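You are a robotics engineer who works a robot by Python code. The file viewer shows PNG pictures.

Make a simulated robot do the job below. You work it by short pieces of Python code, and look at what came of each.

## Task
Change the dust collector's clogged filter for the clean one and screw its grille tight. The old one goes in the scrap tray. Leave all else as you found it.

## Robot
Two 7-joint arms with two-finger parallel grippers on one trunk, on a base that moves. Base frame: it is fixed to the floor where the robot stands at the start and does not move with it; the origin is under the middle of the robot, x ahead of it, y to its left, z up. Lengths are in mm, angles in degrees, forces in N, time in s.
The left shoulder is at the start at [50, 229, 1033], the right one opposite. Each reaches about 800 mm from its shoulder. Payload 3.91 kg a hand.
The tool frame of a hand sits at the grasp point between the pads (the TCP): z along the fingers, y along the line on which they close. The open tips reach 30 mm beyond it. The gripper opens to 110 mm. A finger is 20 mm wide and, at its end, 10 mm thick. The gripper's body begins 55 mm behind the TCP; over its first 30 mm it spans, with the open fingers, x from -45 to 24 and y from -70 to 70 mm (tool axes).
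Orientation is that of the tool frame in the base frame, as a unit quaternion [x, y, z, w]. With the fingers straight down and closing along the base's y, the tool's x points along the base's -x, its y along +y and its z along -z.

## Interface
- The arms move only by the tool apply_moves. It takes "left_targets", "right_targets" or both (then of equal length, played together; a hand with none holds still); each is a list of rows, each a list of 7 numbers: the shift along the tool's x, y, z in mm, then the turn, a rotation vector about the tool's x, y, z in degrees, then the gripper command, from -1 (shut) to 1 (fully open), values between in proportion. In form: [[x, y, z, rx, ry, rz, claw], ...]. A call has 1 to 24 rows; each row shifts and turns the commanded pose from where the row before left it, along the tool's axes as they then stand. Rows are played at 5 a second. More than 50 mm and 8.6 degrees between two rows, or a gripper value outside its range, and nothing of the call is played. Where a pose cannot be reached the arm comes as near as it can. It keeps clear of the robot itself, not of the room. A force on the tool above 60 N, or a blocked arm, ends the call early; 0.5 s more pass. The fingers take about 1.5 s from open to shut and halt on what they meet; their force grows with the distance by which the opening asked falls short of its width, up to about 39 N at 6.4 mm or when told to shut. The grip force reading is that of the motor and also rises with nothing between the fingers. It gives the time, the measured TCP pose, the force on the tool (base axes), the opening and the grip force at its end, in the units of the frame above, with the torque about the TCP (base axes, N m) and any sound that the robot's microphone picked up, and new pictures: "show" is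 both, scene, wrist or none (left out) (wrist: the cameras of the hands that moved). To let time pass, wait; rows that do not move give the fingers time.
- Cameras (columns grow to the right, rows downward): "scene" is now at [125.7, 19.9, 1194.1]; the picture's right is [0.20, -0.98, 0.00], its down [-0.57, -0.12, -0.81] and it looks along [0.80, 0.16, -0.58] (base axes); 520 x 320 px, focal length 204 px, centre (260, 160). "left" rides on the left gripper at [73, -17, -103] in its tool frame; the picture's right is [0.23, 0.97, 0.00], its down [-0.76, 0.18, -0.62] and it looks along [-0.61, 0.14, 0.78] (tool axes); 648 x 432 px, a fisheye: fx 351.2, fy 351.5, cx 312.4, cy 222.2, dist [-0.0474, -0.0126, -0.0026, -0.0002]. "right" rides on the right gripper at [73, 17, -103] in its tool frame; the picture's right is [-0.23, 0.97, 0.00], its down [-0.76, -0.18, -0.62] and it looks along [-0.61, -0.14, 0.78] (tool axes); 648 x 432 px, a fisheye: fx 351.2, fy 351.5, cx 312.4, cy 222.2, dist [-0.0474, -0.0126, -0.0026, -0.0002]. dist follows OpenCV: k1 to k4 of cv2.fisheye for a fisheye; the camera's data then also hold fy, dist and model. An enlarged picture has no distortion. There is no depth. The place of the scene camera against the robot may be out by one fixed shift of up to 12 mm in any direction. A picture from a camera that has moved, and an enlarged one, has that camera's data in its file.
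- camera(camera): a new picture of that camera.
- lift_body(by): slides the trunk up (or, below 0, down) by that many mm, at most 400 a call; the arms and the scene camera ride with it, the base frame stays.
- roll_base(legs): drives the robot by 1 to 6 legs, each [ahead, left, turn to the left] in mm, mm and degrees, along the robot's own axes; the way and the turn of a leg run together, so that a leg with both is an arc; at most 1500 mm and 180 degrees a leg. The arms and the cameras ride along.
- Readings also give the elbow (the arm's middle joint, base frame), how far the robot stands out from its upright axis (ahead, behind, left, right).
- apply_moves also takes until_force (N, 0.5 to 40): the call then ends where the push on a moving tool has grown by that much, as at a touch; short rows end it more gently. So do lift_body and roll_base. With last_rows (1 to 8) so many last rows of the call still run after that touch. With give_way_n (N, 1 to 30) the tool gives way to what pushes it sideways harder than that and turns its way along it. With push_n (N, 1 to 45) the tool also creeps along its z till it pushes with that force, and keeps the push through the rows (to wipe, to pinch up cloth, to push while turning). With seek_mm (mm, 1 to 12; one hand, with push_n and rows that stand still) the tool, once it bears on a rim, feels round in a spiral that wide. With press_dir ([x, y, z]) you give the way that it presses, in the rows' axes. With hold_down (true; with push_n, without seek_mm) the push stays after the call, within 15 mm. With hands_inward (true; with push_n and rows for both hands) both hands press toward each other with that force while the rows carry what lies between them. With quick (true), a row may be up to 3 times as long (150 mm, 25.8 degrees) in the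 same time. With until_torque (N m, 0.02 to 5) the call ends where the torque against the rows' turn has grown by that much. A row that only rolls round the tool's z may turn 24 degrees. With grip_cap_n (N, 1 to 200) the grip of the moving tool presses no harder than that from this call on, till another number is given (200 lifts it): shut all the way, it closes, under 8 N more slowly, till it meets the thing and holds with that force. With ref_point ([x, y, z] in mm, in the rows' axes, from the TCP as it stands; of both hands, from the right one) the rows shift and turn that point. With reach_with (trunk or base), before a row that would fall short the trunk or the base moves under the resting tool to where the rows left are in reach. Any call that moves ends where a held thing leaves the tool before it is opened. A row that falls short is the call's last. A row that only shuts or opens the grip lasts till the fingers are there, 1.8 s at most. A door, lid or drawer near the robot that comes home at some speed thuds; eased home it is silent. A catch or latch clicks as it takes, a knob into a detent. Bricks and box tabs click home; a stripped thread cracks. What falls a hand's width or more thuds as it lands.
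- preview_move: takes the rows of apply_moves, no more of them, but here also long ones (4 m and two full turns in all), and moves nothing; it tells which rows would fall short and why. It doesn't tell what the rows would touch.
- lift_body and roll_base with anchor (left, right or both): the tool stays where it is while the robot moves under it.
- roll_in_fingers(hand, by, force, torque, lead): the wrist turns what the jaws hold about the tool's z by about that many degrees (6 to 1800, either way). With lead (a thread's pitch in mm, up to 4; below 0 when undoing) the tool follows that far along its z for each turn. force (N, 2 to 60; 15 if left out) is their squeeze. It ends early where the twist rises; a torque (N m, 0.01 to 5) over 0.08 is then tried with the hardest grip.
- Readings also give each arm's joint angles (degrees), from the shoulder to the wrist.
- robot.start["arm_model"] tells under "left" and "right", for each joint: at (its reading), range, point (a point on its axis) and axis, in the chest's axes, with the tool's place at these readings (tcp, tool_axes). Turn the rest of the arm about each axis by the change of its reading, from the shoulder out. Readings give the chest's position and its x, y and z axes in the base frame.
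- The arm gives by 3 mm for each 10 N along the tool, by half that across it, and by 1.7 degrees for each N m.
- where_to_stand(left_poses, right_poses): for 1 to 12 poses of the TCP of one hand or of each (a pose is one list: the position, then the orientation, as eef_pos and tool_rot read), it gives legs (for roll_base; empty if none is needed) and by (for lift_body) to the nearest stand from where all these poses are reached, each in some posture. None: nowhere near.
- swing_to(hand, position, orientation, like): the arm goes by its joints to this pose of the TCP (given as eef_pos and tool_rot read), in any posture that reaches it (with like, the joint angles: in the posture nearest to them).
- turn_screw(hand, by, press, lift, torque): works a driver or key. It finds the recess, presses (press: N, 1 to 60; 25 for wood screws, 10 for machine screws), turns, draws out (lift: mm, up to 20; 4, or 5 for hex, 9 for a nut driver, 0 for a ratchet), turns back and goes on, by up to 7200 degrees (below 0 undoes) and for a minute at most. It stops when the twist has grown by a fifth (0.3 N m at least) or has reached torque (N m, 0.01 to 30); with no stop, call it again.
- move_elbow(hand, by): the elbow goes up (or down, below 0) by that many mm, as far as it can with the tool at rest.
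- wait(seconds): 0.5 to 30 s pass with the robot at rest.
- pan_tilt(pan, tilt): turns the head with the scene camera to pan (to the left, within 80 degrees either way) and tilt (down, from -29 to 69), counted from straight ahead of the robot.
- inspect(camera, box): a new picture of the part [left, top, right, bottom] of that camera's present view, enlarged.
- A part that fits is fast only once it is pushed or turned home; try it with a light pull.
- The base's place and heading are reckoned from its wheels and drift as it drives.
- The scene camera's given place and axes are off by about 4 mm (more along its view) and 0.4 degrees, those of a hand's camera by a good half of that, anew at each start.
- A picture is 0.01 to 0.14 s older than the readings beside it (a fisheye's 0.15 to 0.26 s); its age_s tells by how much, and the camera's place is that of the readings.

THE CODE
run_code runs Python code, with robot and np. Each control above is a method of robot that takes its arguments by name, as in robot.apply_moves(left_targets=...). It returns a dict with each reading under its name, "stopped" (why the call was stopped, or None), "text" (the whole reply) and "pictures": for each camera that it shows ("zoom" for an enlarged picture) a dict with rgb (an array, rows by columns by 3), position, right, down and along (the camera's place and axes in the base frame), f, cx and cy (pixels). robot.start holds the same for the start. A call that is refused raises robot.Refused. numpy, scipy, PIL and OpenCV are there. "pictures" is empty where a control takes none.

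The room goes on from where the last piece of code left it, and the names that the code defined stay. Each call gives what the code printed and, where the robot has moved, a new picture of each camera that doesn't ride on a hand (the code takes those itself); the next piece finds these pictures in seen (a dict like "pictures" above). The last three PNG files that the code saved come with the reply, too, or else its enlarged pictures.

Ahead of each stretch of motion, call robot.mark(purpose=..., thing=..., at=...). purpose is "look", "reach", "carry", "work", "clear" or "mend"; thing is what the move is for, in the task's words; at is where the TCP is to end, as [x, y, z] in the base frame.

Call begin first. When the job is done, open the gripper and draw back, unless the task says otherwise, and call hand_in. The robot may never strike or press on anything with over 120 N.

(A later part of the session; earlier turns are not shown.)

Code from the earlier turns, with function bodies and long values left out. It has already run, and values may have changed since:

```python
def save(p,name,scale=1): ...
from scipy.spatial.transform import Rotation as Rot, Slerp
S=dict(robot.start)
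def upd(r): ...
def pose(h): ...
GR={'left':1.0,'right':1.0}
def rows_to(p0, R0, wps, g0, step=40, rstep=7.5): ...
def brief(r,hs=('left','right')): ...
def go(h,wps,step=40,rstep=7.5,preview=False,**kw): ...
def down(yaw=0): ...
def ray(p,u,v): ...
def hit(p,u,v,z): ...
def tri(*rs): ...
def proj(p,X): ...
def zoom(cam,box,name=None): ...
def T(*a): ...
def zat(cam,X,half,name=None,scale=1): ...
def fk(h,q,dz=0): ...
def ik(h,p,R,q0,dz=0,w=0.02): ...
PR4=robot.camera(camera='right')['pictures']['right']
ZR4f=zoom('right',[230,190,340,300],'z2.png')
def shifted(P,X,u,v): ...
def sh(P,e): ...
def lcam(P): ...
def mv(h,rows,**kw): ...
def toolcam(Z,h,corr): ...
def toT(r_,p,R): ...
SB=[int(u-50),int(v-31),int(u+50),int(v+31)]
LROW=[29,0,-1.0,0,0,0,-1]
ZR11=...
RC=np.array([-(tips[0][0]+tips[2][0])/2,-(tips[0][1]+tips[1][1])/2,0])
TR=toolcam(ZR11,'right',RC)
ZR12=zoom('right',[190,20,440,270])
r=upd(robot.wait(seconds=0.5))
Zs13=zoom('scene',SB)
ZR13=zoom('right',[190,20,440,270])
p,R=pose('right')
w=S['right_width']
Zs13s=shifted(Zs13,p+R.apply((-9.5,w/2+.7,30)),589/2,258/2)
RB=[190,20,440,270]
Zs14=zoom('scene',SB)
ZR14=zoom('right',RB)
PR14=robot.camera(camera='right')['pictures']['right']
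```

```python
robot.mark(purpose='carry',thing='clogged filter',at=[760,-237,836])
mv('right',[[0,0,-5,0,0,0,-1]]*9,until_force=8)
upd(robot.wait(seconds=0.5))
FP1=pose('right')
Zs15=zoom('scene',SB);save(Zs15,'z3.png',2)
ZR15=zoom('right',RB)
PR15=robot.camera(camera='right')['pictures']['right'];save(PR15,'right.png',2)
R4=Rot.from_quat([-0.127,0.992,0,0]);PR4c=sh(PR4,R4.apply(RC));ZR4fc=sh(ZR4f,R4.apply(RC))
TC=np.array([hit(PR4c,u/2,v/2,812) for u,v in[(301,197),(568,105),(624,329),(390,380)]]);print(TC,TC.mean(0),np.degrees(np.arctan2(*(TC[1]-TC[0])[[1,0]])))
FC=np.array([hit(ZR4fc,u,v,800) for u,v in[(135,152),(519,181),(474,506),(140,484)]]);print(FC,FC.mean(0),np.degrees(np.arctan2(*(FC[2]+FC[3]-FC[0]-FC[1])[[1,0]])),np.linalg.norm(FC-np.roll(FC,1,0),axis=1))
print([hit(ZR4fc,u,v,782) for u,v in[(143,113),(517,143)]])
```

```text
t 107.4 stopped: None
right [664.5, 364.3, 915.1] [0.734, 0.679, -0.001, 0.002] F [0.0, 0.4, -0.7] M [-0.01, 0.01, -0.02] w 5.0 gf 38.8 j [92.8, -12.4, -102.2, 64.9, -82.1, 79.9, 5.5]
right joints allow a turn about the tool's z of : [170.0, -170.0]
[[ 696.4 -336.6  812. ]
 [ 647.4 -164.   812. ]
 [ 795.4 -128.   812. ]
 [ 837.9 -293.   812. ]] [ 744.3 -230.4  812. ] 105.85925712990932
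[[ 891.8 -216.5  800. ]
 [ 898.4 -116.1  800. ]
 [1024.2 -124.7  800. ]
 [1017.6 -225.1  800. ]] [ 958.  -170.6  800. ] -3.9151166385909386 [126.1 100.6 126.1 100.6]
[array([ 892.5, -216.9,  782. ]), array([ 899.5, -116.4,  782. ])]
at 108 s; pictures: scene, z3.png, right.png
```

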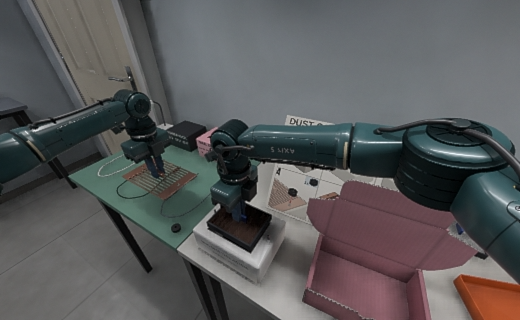

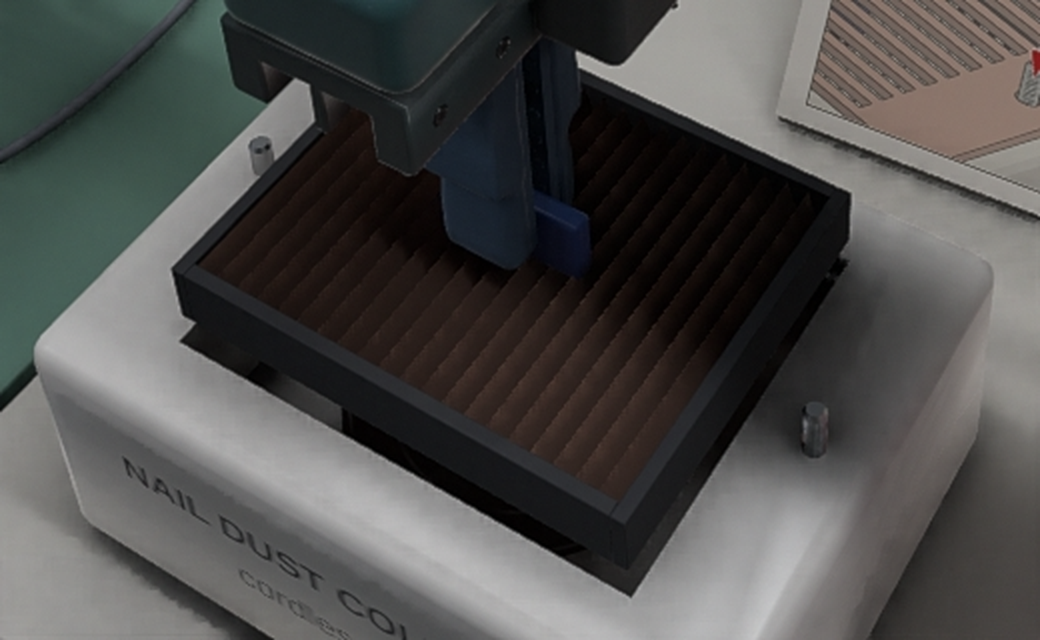

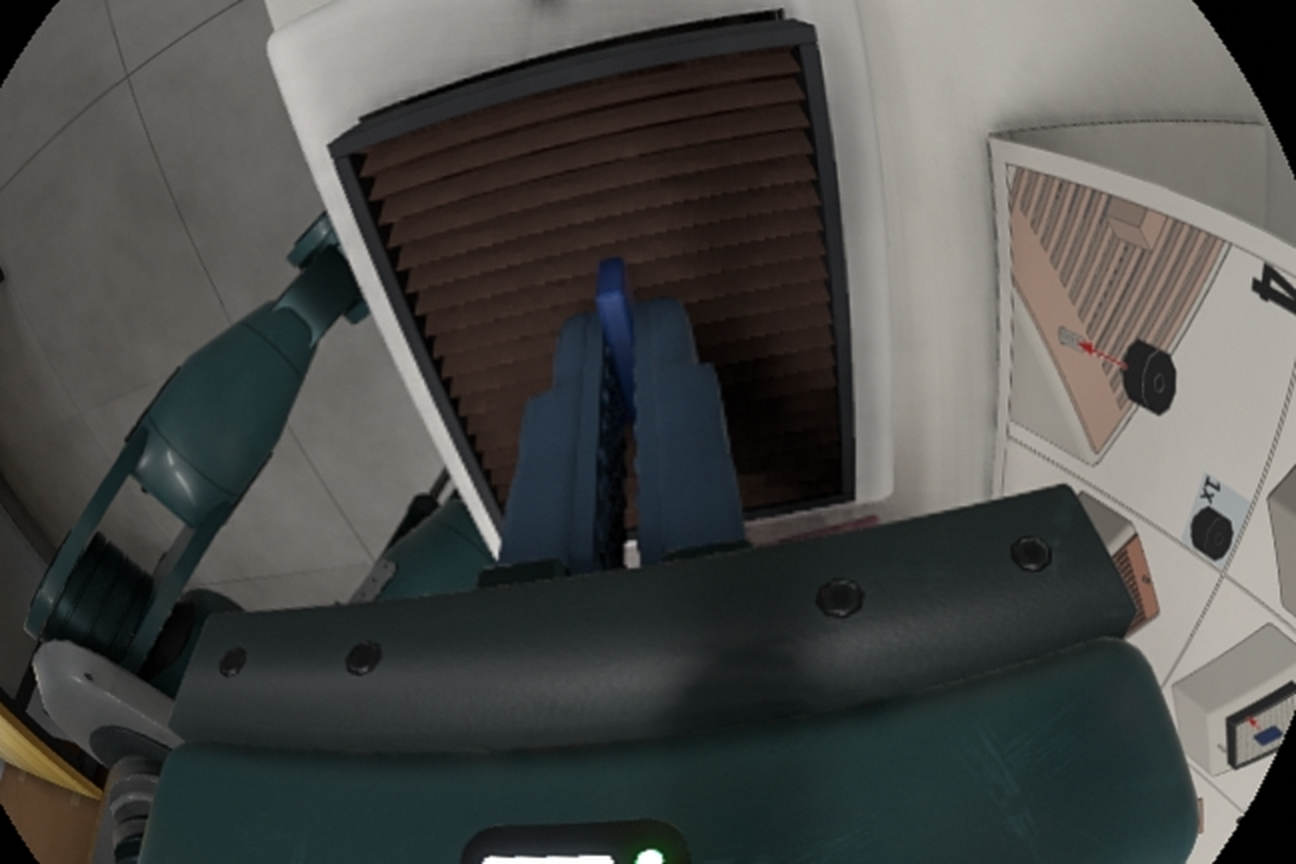

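```python
robot.mark(purpose='carry',thing='clogged filter',at=[744,-230,836])
W=[([658,358,955],None,-1,2),([605,230,975],down(-90),-1),([605,-120,975],down(-80),-1),([675,-228,950],down(-76),-1),([744,-230,885],down(-75.2),-1,4)]
pr=go('right',W,preview=True)
if 'every row' in pr['text']:
    r=go('right',W)
    upd(robot.wait(seconds=0.5))
    PR16=robot.camera(camera='right')['pictures']['right'];save(PR16,'right.png',2)
    Zs16=zoom('scene',SB);save(Zs16,'z3.png',2)
```

```text
23 every row is in reach
t 113.0 stopped: None
right [742.1, -229.9, 882.1] [0.609, 0.793, 0.0, 0.0] F [0.4, 0.4, -0.5] M [0.0, -0.01, 0.01] w 5.0 gf 38.7 j [100.7, 87.4, -114.8, 107.3, -93.8, 76.4, -69.9]
right joints allow a turn about the tool's z of : [240.0, -100.0]
at 113 s; pictures: scene, right.png, z3.png
```

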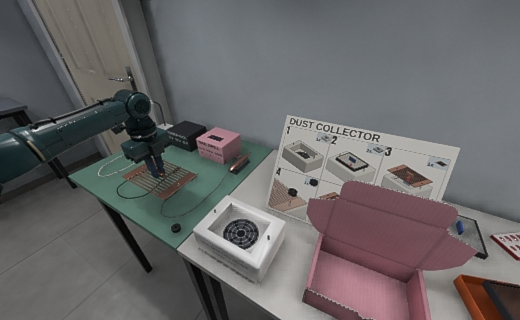

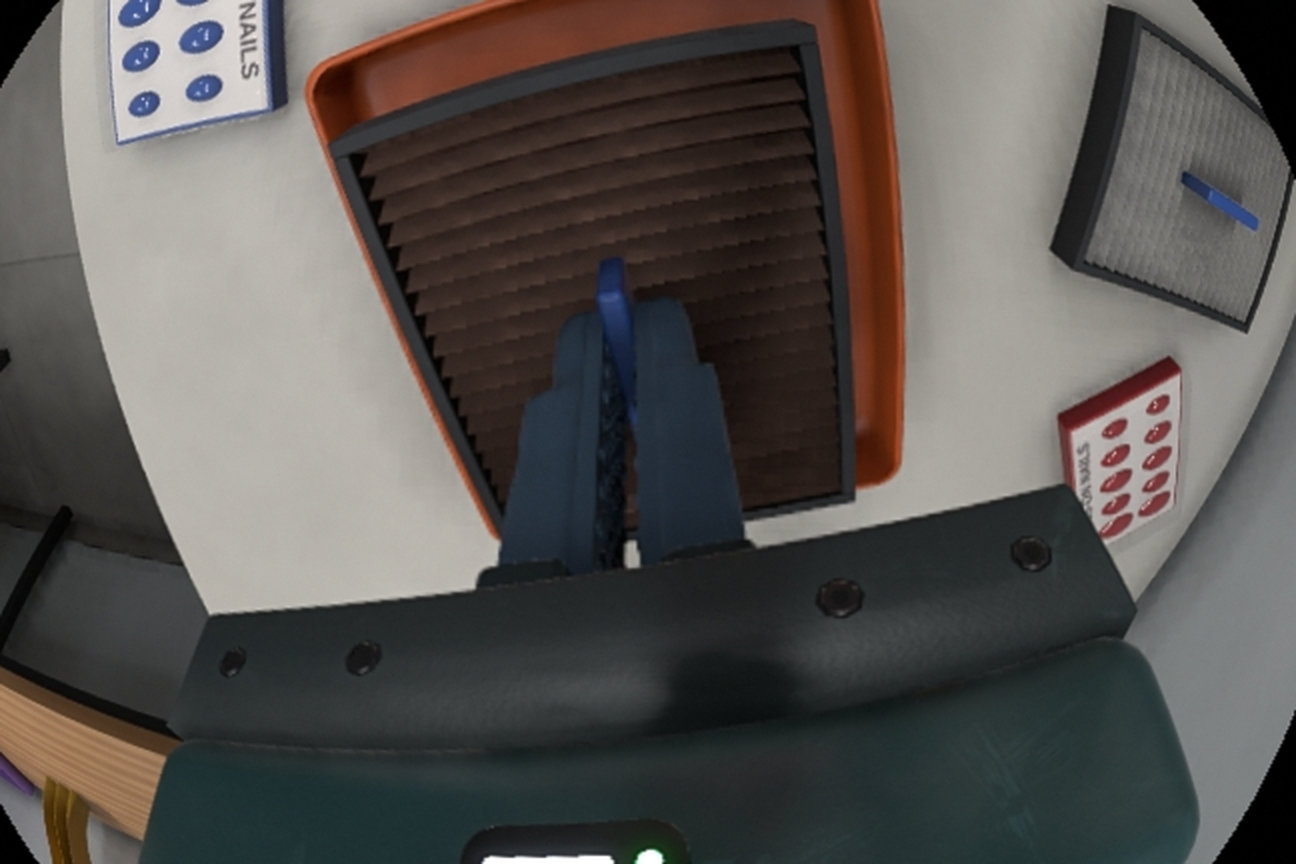

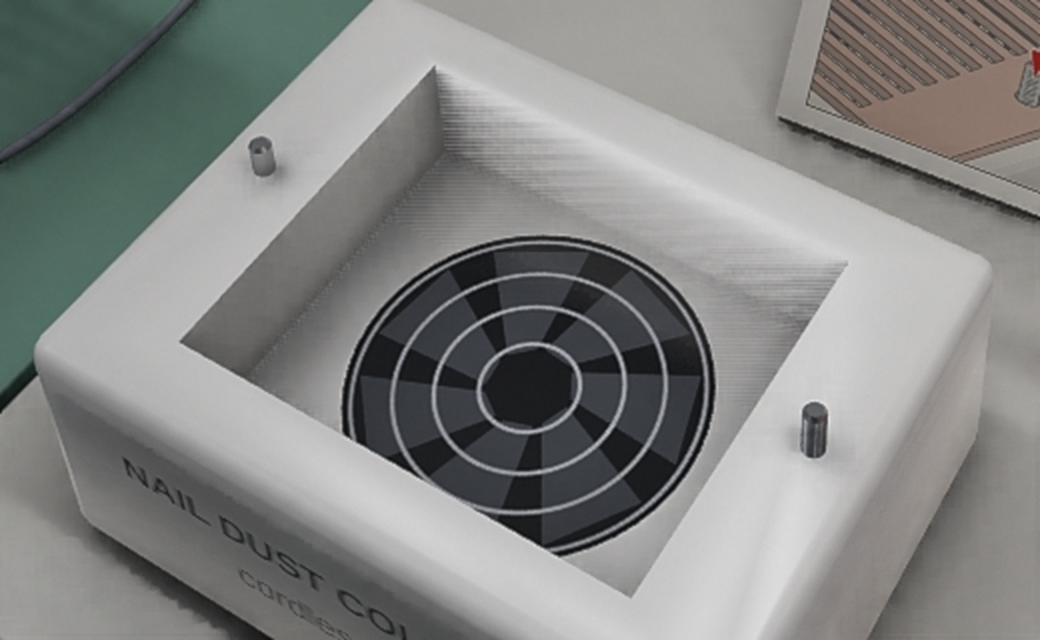

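```python
T16=toolcam(PR16,'right',RC)
cs=[hit(T16,u/2,v/2,71) for u,v in[(303,72),(902,482),(880,5),(495,535)]];print(cs)
p,R=pose('right');PR16c=sh(PR16,R.apply(RC))
print('clean',[tri(ray(PR16c,a[0]/2,a[1]/2),ray(ZR4fc,*b)) for a,b in[((1072,268),(135,152)),((1138,14),(519,181)),((1247,333),(140,484))]])
if cs[0][0]>75 and cs[0][1]<-62 and cs[1][0]<-75 and cs[1][1]>62:
    mv('right',[[0,0.3,5,0,0,0,-1]]*8+[[0,0,1.5,0,0,0,-1]]*12,until_force=3)
    PR17=robot.camera(camera='right')['pictures']['right'];save(PR17,'right.png',2)
```

```text
[array([ 80.8, -68.1,  71. ]), array([-97.5,  76.9,  71. ]), array([62.4, 78.2, 71. ]), array([-88.7, -70. ,  71. ])]
clean [(array([ 877.7, -212.7,  818.6]), [0.2, 0.2]), (array([ 922.8, -116. ,  772.7]), [2.5, 2.5]), (array([1008.8, -224.6,  807.3]), [1.4, 1.4])]
t 117.2 stopped: stopped in row 16 (right hand): the force on the tool changed by as much as was asked; the commanded pose now lies on the row's line, as far along as the tool got
right [747.2, -228.6, 835.8] [0.61, 0.793, -0.001, 0.001] F [-1.5, -0.3, 0.2] M [0.03, 0.03, -0.01] w 5.0 gf 39.2 j [94.4, 83.8, -117.5, 103.8, -95.5, 67.6, -69.2]
right joints allow a turn about the tool's z of : [240.0, -100.0]
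stopped in row 16 (right hand) : the force on the tool changed by as much as was asked; the commanded pose now lies on the row's line, as far along as the tool got
at 117 s; pictures: scene, right.png
```

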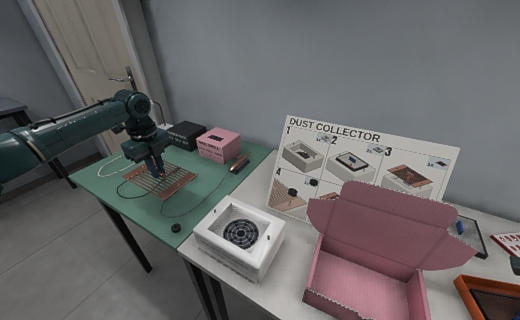

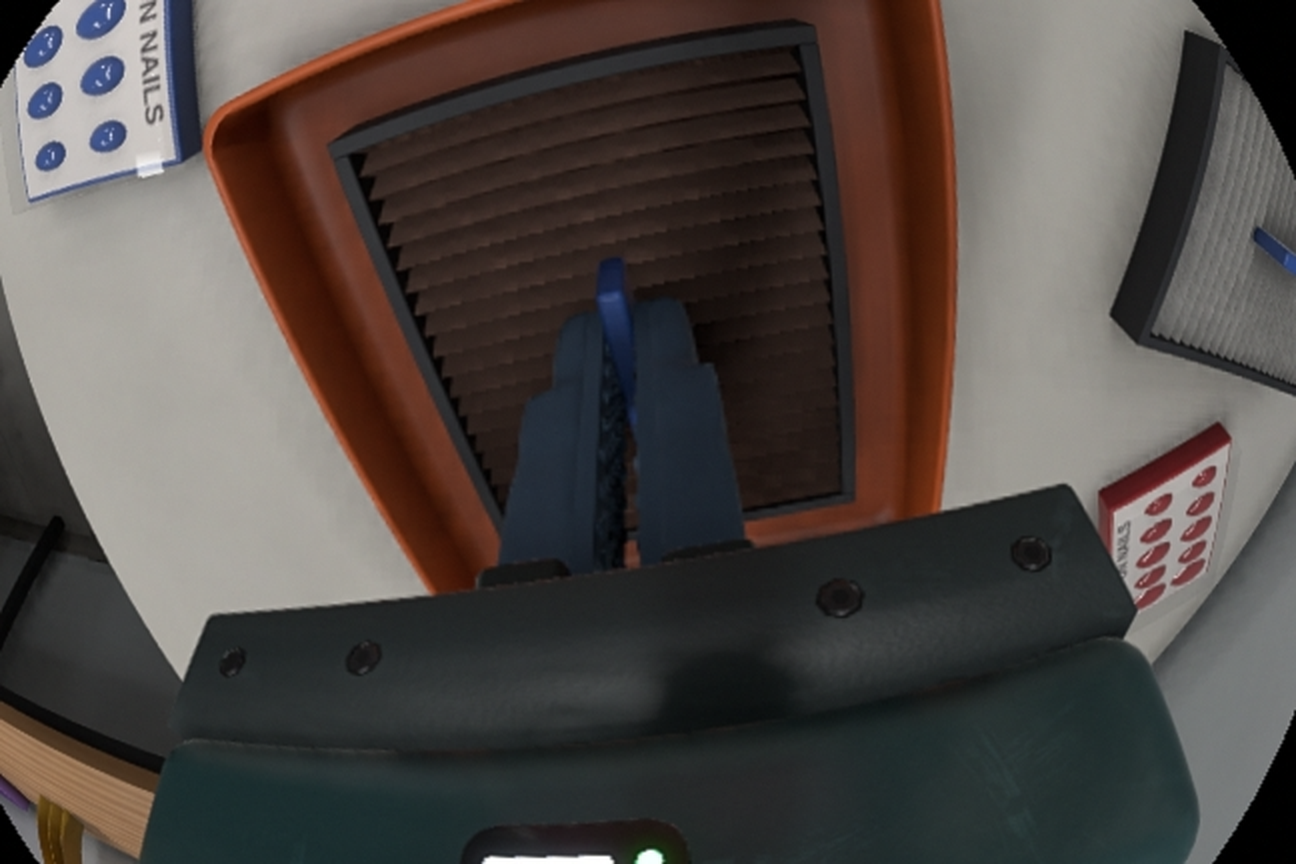

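```python
robot.mark(purpose='clear',thing='clogged filter',at=[747,-229,880])
mv('right',[[0,0,0,0,0,0,-0.5]])
YC=-183.9
W=[([747,-229,872],None,-0.5,2),([850,-225,905],down(-130),-0.5),([945,-178,885],down(-178),-0.5),([958,-170.6,858],down(YC),-0.5,3)]
pr=go('right',W+[([958,-170.6,830],down(YC),-0.5)],preview=True)
if 'every row' in pr['text']:
    robot.mark(purpose='reach',thing='clean filter',at=[958,-171,833])
    r=go('right',W)
    r=upd(robot.wait(seconds=0.5));brief(r,('right',));print(r['right_elbow'],r['chest position'])
    PR18=robot.camera(camera='right')['pictures']['right'];save(PR18,'right.png',2)
    ZR18=zoom('right',RB);save(ZR18,'z1.png',2)
    Zs18=zat('scene',[958,-170,830],43,'z3.png',2)
```

```text
t 117.7 stopped: None
right [747.4, -228.7, 835.8] [0.609, 0.793, 0.001, -0.003] F [-0.1, -0.8, -1.0] M [0.0, -0.01, -0.03] w 27.8 gf 0.1 j [94.4, 83.8, -117.4, 103.4, -94.8, 67.5, -69.8]
left_mean force : [0.27, -0.39, -0.99]
right_mean force : [0.07, -0.13, 0.01]
right joints allow a turn about the tool's z of : [240.0, -100.0]
21 every row is in reach
t 122.3 stopped: None
right [957.3, -170.0, 856.3] [0.999, -0.035, 0.001, 0.0] F [0.2, -0.2, -0.7] M [-0.02, 0.02, -0.02] w 27.8 gf 0.0 j [86.4, 40.1, -109.7, 38.0, -74.0, 74.4, 14.8]
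right joints allow a turn about the tool's z of : [160.0, -180.0]
t 122.8 stopped: None
right [957.3, -170.2, 856.6] [0.999, -0.034, 0.0, 0.0] F [0.2, -0.4, 0.4] M [0.02, 0.01, 0.01] w 27.8 gf 0.1 j [86.5, 40.2, -109.7, 38.1, -74.1, 74.5, 14.8]
left_mean force : [0.29, -0.47, -1.38]
right_mean force : [-0.02, -0.2, 0.2]
[668.4, -208.1, 1120.6] [276.0, 119.9, 1143.2]
at 123 s; pictures: scene, right.png, z1.png, z3.png
```

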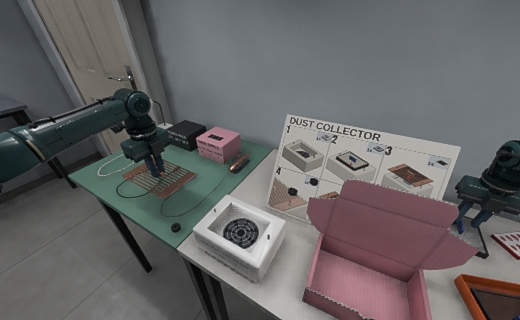

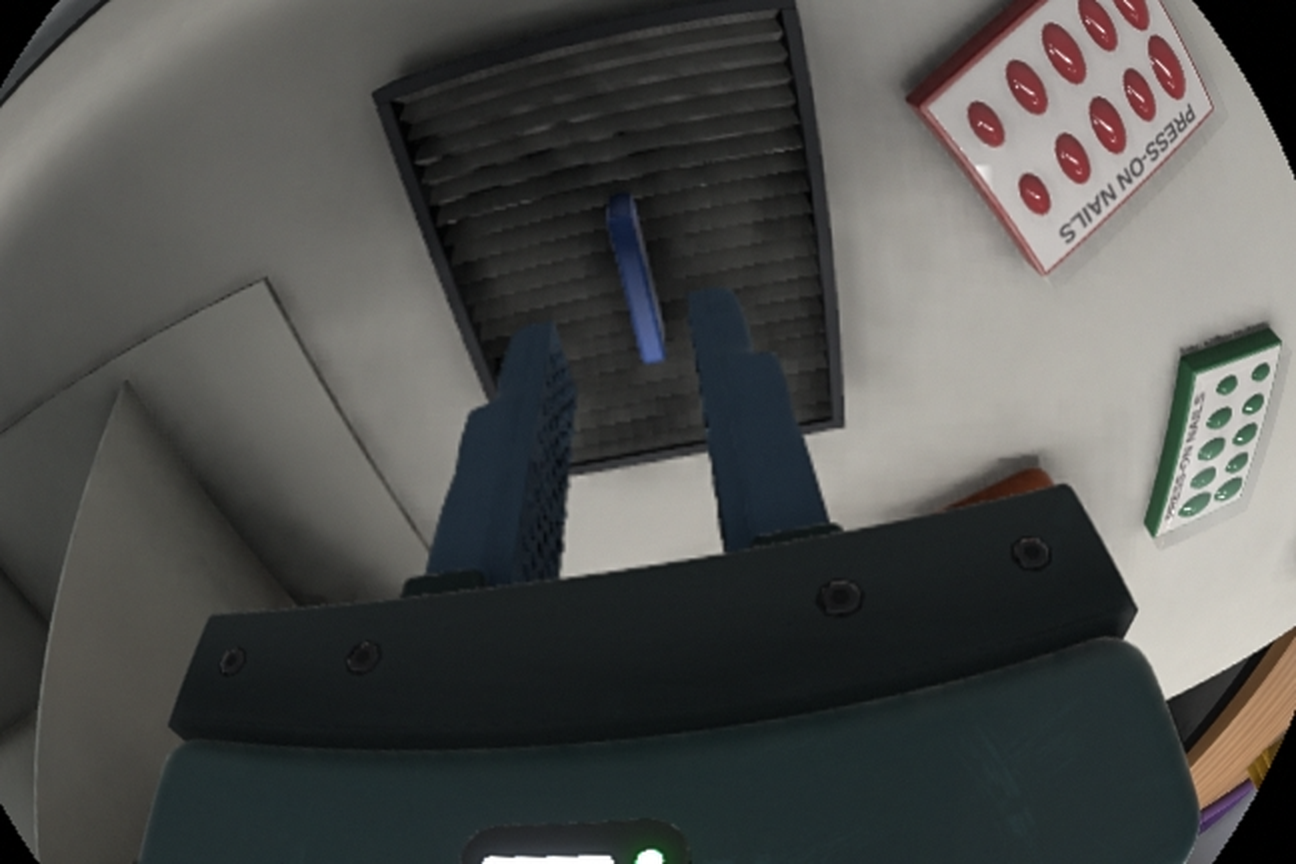

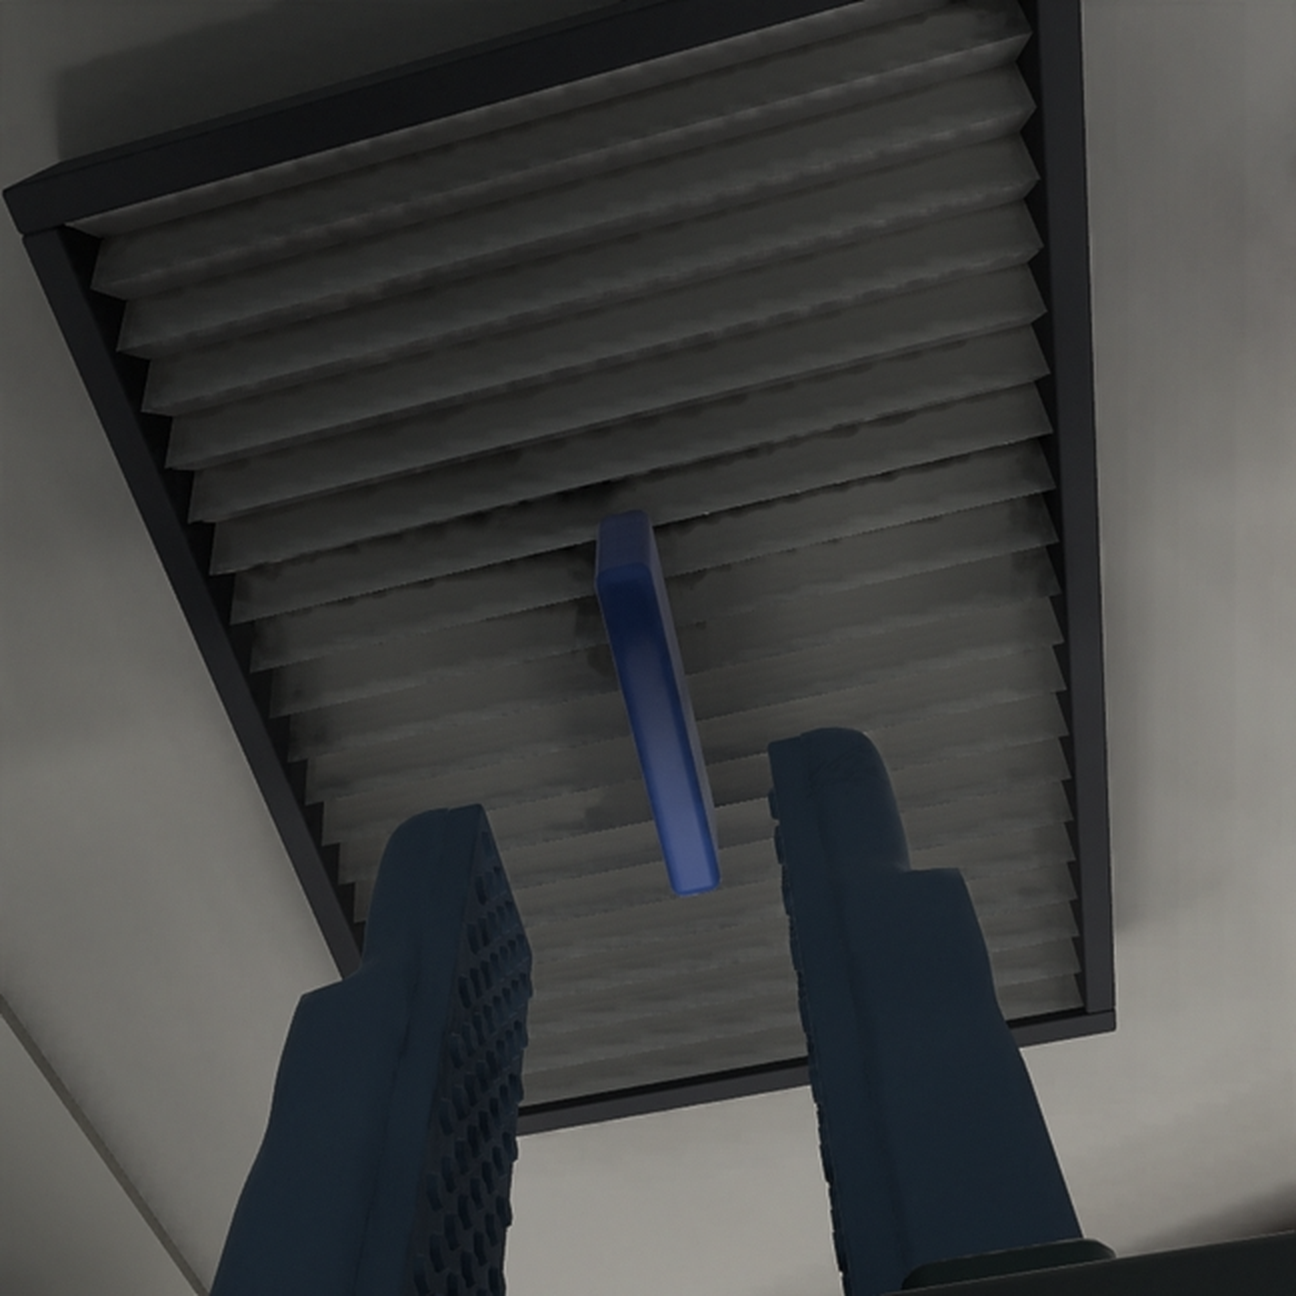

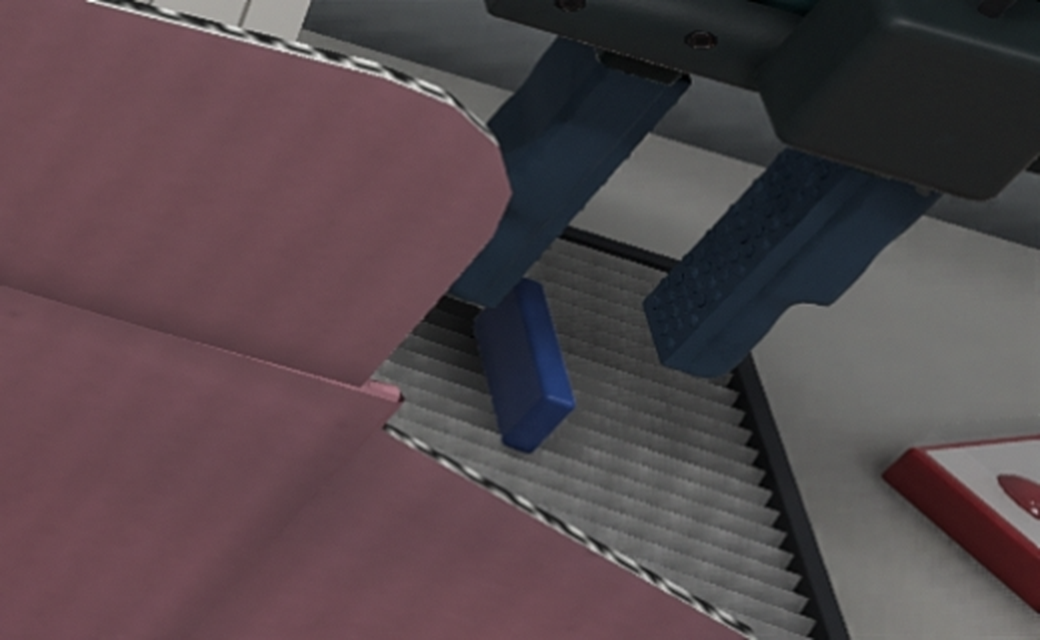

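```python
p,R=pose('right');w=S['right_width']
Zs18s=shifted(Zs18,p+R.apply((-9.5,w/2+.7,30)),661/2,364/2)
for n,a,b in[('near',(695,886),(560,400)),('far',(623,570),(530,283))]:
    X,e=tri(ray(TR,a[0]/2,a[1]/2),toT(ray(Zs18s,b[0]/2,b[1]/2),p,R));print(n,X,p+R.apply(X),e)
for z in(54,56,58):
    c=np.array([hit(TR,u/2,v/2,z) for u,v in[(2,191),(1116,1030),(1081,2),(345,975)]]);print(z,c,c[0]-c[1],(c[0]+c[1])/2)
print('old in hand')
for z in(31,33,35):
    c=np.array([hit(T16,u/2-.25,v/2-.25,z) for u,v in[(329,145),(855,500),(816,26)]]);print(z,c,c[0]-c[1],(c[0]+c[1])/2)
```

```text
shift [ -5.1   5.6 -10.4]
near [-14.2   3.2  45.5] [ 942.9 -172.4  811.1] [0.1, 0.1]
far [23.9  3.6 46. ] [ 980.9 -175.4  810.6] [0.1, 0.1]
54 [[ 68.4 -44.9  54. ]
 [-54.   52.5  54. ]
 [ 60.3  52.7  54. ]
 [-22.2 -44.5  54. ]] [122.5 -97.4   0. ] [ 7.2  3.8 54. ]
56 [[ 68.3 -45.7  56. ]
 [-55.7  52.9  56. ]
 [ 60.   53.1  56. ]
 [-23.5 -45.3  56. ]] [124.  -98.6   0. ] [ 6.3  3.6 56. ]
58 [[ 68.2 -46.5  58. ]
 [-57.4  53.4  58. ]
 [ 59.8  53.6  58. ]
 [-24.8 -46.1  58. ]] [125.6 -99.8   0. ] [ 5.4  3.5 58. ]
old in hand
31 [[ 62.5 -48.7  31. ]
 [-60.5  49.2  31. ]
 [ 62.3  50.1  31. ]] [123.  -97.9   0. ] [ 1.   0.3 31. ]
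33 [[ 62.3 -49.7  33. ]
 [-62.6  49.7  33. ]
 [ 62.1  50.6  33. ]] [124.8 -99.4   0. ] [-0.1  0.  33. ]
35 [[ 62.1 -50.7  35. ]
 [-64.6  50.2  35. ]
 [ 61.8  51.1  35. ]] [ 126.7 -100.8    0. ] [-1.3 -0.2 35. ]
at 123 s; pictures: none, as the robot has not moved
```

```python
mv('right',[[1.9,1.17,8,0,0,0,-0.55]]*3+[[0,0,0,0,0,0,-1]])
ZR19=zoom('right',RB);save(ZR19,'z1.png',1)
if 3.5<S['right_width']<7:
    robot.mark(purpose='carry',thing='clean filter',at=[664.5,364.5,872])
    p,R=pose('right')
    YF=FP1[1]
    WC=[([p[0]-3,p[1]-1,870],None,-1,2),([860,-225,930],down(-165),-1),([690,-235,965],down(-125),-1),([605,-130,975],down(-105),-1),([605,230,975],down(-96),-1),([660,360,955],YF,-1),([664.5,364.5,917],YF,-1,2)]
    pr=go('right',WC,preview=True,step=48,rstep=8.3)
```

```text
t 124.4 stopped: None
right [963.1, -175.6, 832.2] [0.999, -0.034, 0.0, 0.0] F [0.7, 0.2, 0.8] M [-0.01, 0.0, -0.03] w 4.6 gf 39.3 j [82.2, 36.5, -108.4, 29.6, -72.6, 73.3, 10.1]
right joints allow a turn about the tool's z of : [160.0, -180.0]
26 right hand would fall short: row 14 (row 14: joint 4 at its end (1 is at the shoulder); short by 23.0 mm and 1.0 degrees; another posture of the arm reaches the last pose; with reach_with the robot looks for a place from which the rows are in reach)
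at 124 s; pictures: scene, z1.png
```

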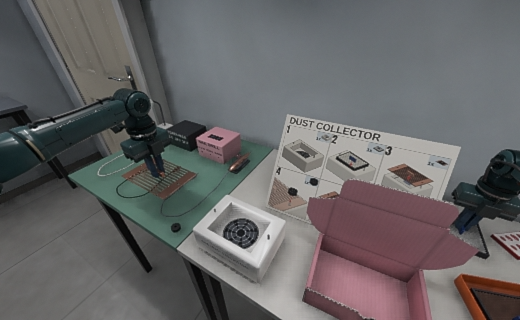

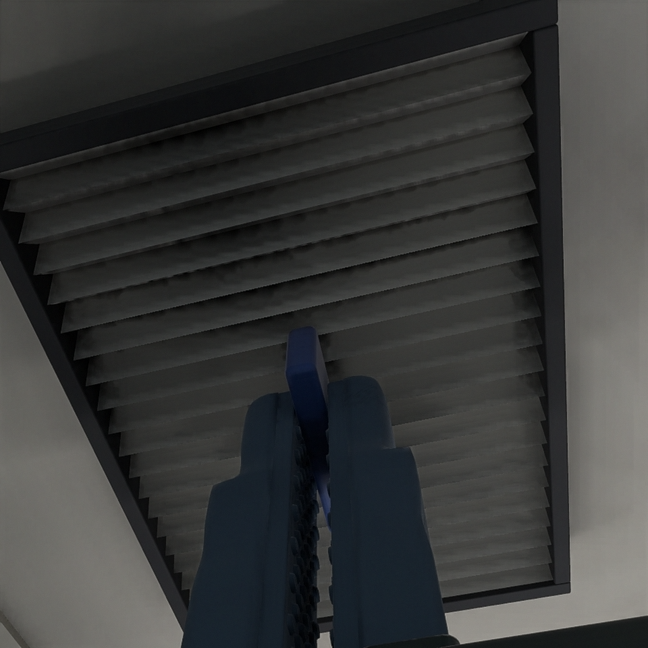

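```python
p,R=pose('right')
WC=[([p[0]-3,p[1]-1,870],None,-1,2),([860,-230,920],down(-160),-1),([675,-245,945],down(-120),-1),([622,-150,945],down(-100),-1),([622,220,955],down(-95),-1),([660,360,950],YF,-1),([664.5,364.5,917],YF,-1,3)]
pr=go('right',WC,preview=True,step=48,rstep=8.3)
if 'every row' in pr['text']:
    robot.mark(purpose='carry',thing='clean filter',at=[664.5,364.5,872])
    go('right',WC[:-1],step=48,rstep=8.3)
    go('right',WC[-1:])
    r=upd(robot.wait(seconds=0.5));brief(r,('right',))
    Zs20=zoom('scene',SB);save(Zs20,'z3.png',2)
    ZR20=zoom('right',RB)
    PR20=robot.camera(camera='right')['pictures']['right'];save(PR20,'right.png',2)
```

```text
28 every row is in reach
t 131.0 stopped: None
right [661.8, 361.2, 948.9] [0.735, 0.678, -0.003, 0.003] F [-0.6, -0.1, -1.8] M [0.02, 0.02, 0.02] w 4.6 gf 39.5 j [96.2, -11.4, -99.5, 66.6, -80.0, 83.1, 6.0]
right joints allow a turn about the tool's z of : [170.0, -170.0]
t 132.2 stopped: None
right [664.4, 364.3, 917.9] [0.734, 0.679, 0.002, 0.004] F [0.4, -1.0, 0.1] M [0.01, -0.03, -0.01] w 4.6 gf 39.0 j [93.1, -12.3, -101.9, 65.3, -82.4, 80.0, 5.8]
right joints allow a turn about the tool's z of : [170.0, -170.0]
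t 132.7 stopped: None
right [664.7, 364.3, 917.7] [0.734, 0.679, 0.002, 0.004] F [-0.6, -0.8, 0.2] M [0.02, 0.06, -0.01] w 4.6 gf 39.0 j [93.0, -12.3, -102.0, 65.2, -82.4, 80.0, 5.8]
left_mean force : [0.33, 0.0, -1.46]
right_mean force : [0.23, 0.15, -0.52]
at 133 s; pictures: scene, z3.png, right.png
```

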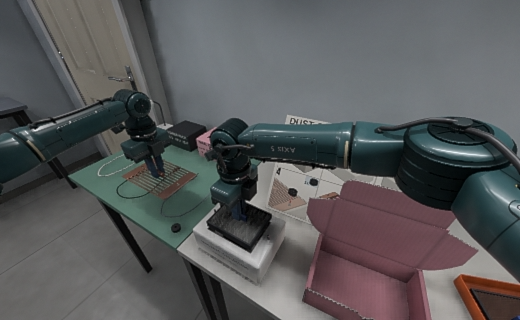

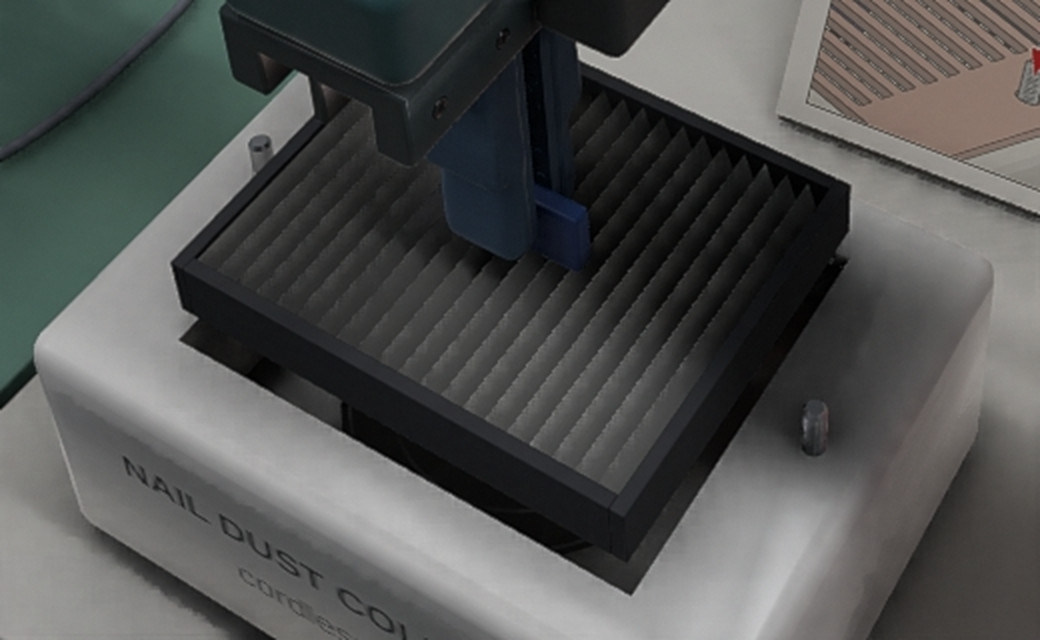

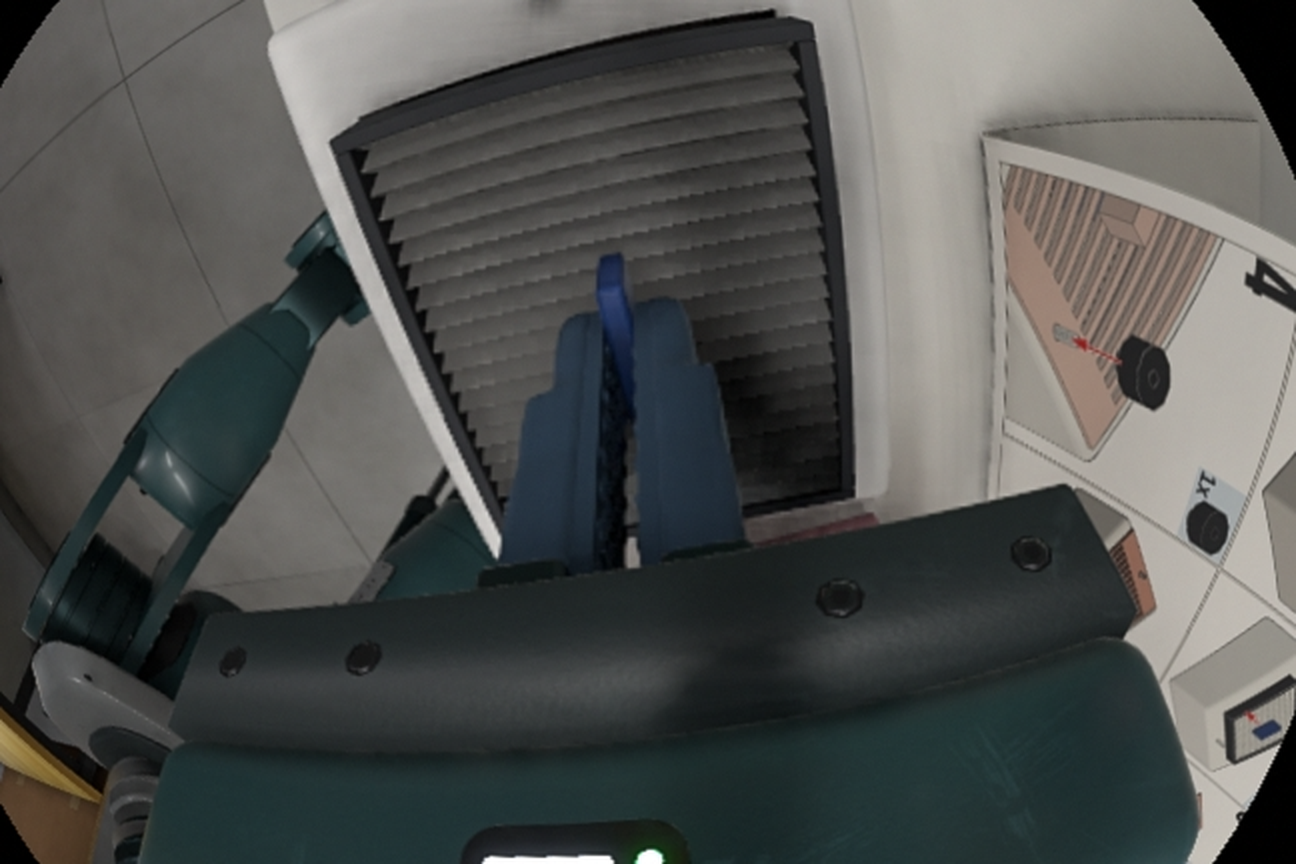

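```python
a=np.array([hit(T16,u/2-.25,v/2-.25,63.2) for u,v in[(360,118),(776,10)]]);b=np.array([hit(T16,u/2-.25,v/2-.25,60.6) for u,v in[(360,118),(783,9)]])
c=np.array([hit(T16,u/2-.25,v/2-.25,35) for u,v in[(331,142),(813,22)]]);print(a,b,c)
r=mv('right',[[-0.1,-0.35,4,0,0,0,-1]]*2+[[0,0,2,0,0,0,-1]]*4+[[0,0,4,0,0,0,-1]]*6+[[0,0,1.2,0,0,0,-1]]*10,until_force=5)
Zs21=zoom('scene',SB);save(Zs21,'z3.png',2)
PR21=robot.camera(camera='right')['pictures']['right'];save(PR21,'right.png',2)
```

```text
[[ 62.8 -53.7  63.2]
 [ 63.9  49.3  63.2]] [[ 63.  -52.6  60.6]
 [ 64.2  50.5  60.6]] [[ 62.5 -50.   35. ]
 [ 62.7  50.7  35. ]]
t 137.2 stopped: stopped in row 20 (right hand): the force on the tool changed by as much as was asked; the commanded pose now lies on the row's line, as far along as the tool got
right [664.6, 364.9, 872.8] [0.734, 0.679, 0.002, 0.002] F [0.0, 0.0, 0.8] M [0.04, 0.02, 0.01] w 4.6 gf 39.3 j [88.3, -13.2, -105.1, 63.1, -85.0, 76.2, 5.1]
right joints allow a turn about the tool's z of : [170.0, -170.0]
stopped in row 20 (right hand) : the force on the tool changed by as much as was asked; the commanded pose now lies on the row's line, as far along as the tool got
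at 137 s; pictures: scene, z3.png, right.png
```

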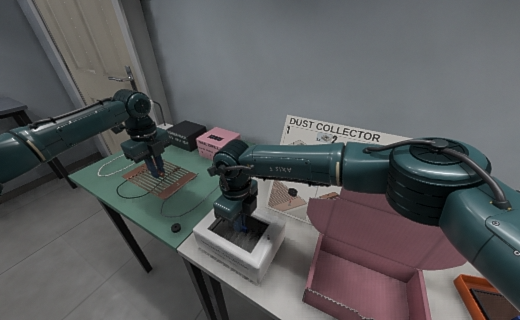

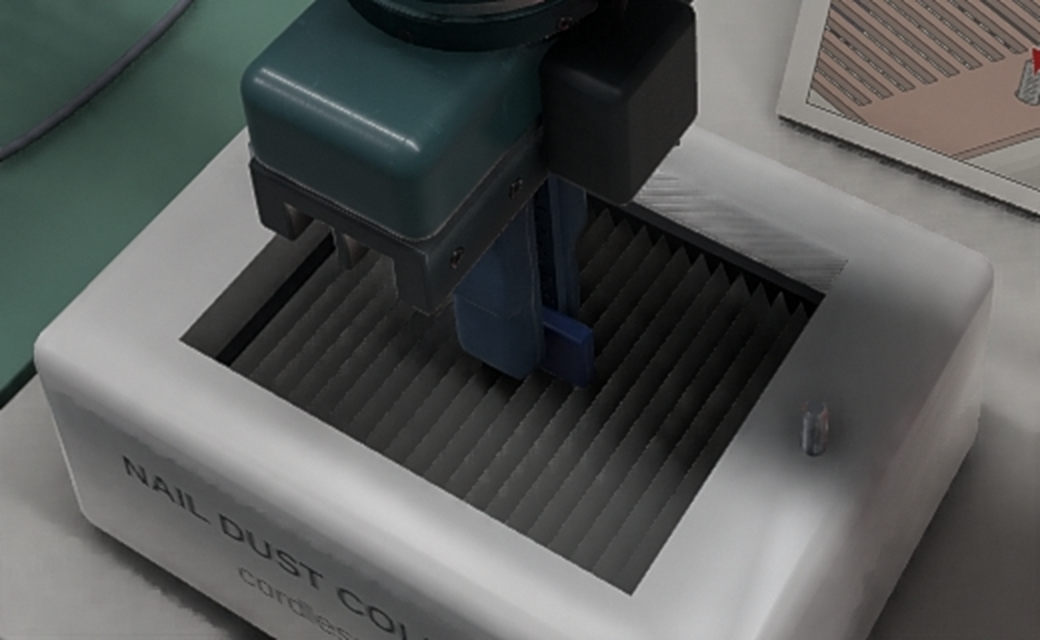

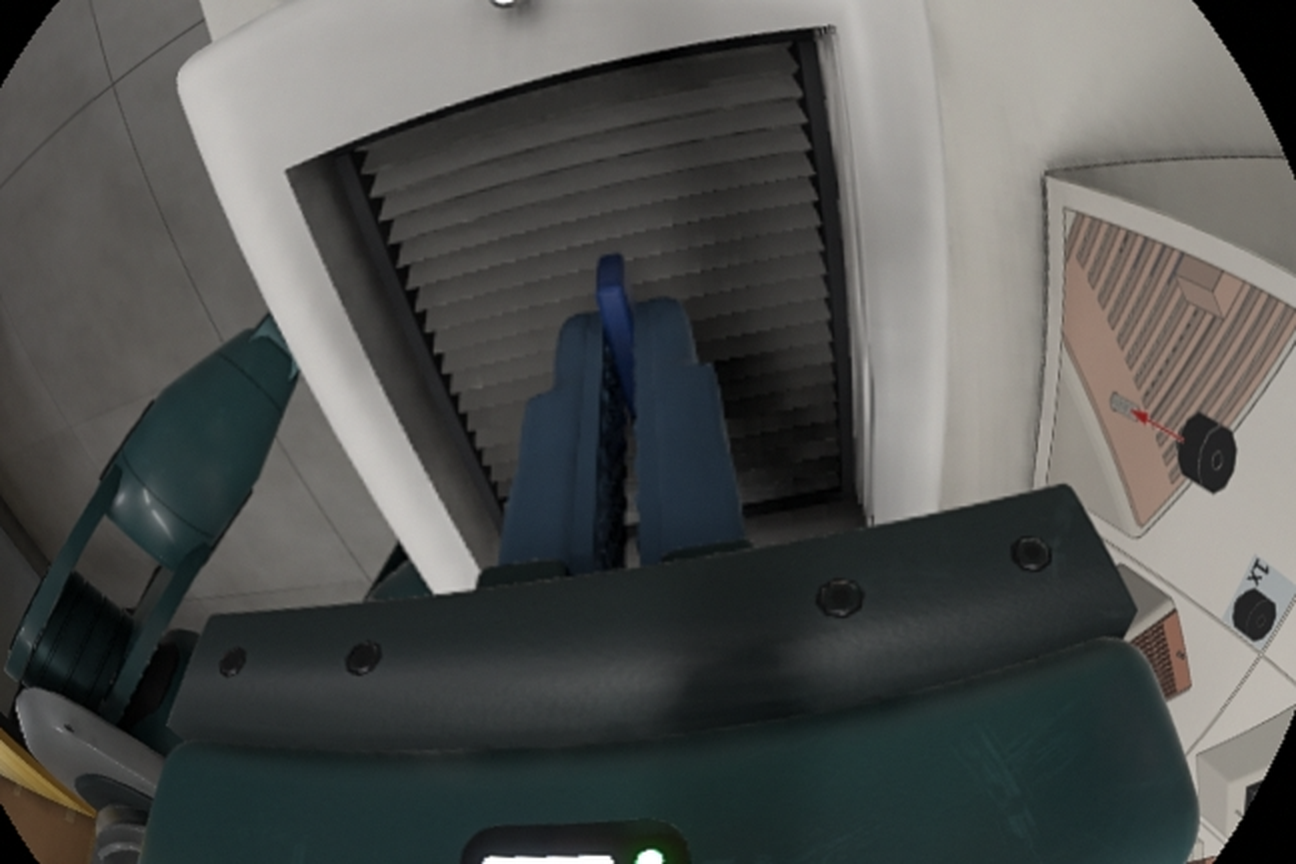

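```python
robot.mark(purpose='clear',thing='clean filter',at=[610,10,990])
mv('right',[[0,0,0,0,0,0,-0.5]])
p,R=pose('right')
rr,g=rows_to(p,R,[([p[0],p[1],925],None,-0.5,2),([615,240,975],down(-60),1),([610,10,990],down(20),1)],-0.5,rstep=8.3)
back=[-x for x in LROW[:6]]+[-1]
lr=[[0,0,0,0,0,0,-1]]*(len(rr)-10)+[back]*10
pr=robot.preview_move(left_targets=lr,right_targets=rr);print(len(rr),pr['text'])
if 'every row' in pr['text']:
    robot.mark(purpose='carry',thing='grille',at=[663.4,363,890])
    r=upd(robot.apply_moves(left_targets=lr,right_targets=rr));GR['right']=g
    print(r['stopped']);r=upd(robot.wait(seconds=0.5));brief(r)
    Zs22=zoom('scene',SB);save(Zs22,'z3.png',2)
    ZG22=zoom('left',[215,90,415,290]);save(ZG22,'z1.png',1)
    ZR22=zat('right',[660,310,870],54,'z2.png',2)
```

```text
t 138.3 stopped: None
right [664.1, 365.1, 871.6] [0.734, 0.679, 0.002, 0.002] F [0.7, 0.3, 0.2] M [0.02, -0.03, -0.04] w 28.1 gf 0.1 j [88.3, -13.3, -105.1, 63.2, -85.0, 76.2, 5.3]
left_mean force : [-0.11, -0.01, -1.02]
right_mean force : [-0.22, -0.06, 0.0]
right joints allow a turn about the tool's z of : [170.0, -170.0]
17 every row is in reach
None
t 142.7 stopped: None
left [663.5, 361.5, 918.3] [0.731, 0.682, 0.001, 0.001] F [0.7, -0.3, -1.7] M [0.01, 0.0, -0.03] w 11.1 gf 39.3 j [72.5, 37.2, -75.0, 106.0, 77.6, -97.7, -42.4]
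right [610.3, 9.0, 990.5] [-0.173, 0.985, 0.001, -0.002] F [-0.8, -0.7, 0.5] M [0.01, -0.02, -0.04] w 110.2 gf 0.0 j [100.8, 58.8, -93.0, 138.9, -81.4, 89.9, -105.3]
left_mean force : [-0.03, -0.04, -1.22]
right_mean force : [-0.46, 0.45, -0.14]
at 143 s; pictures: scene, z3.png, z1.png, z2.png
```

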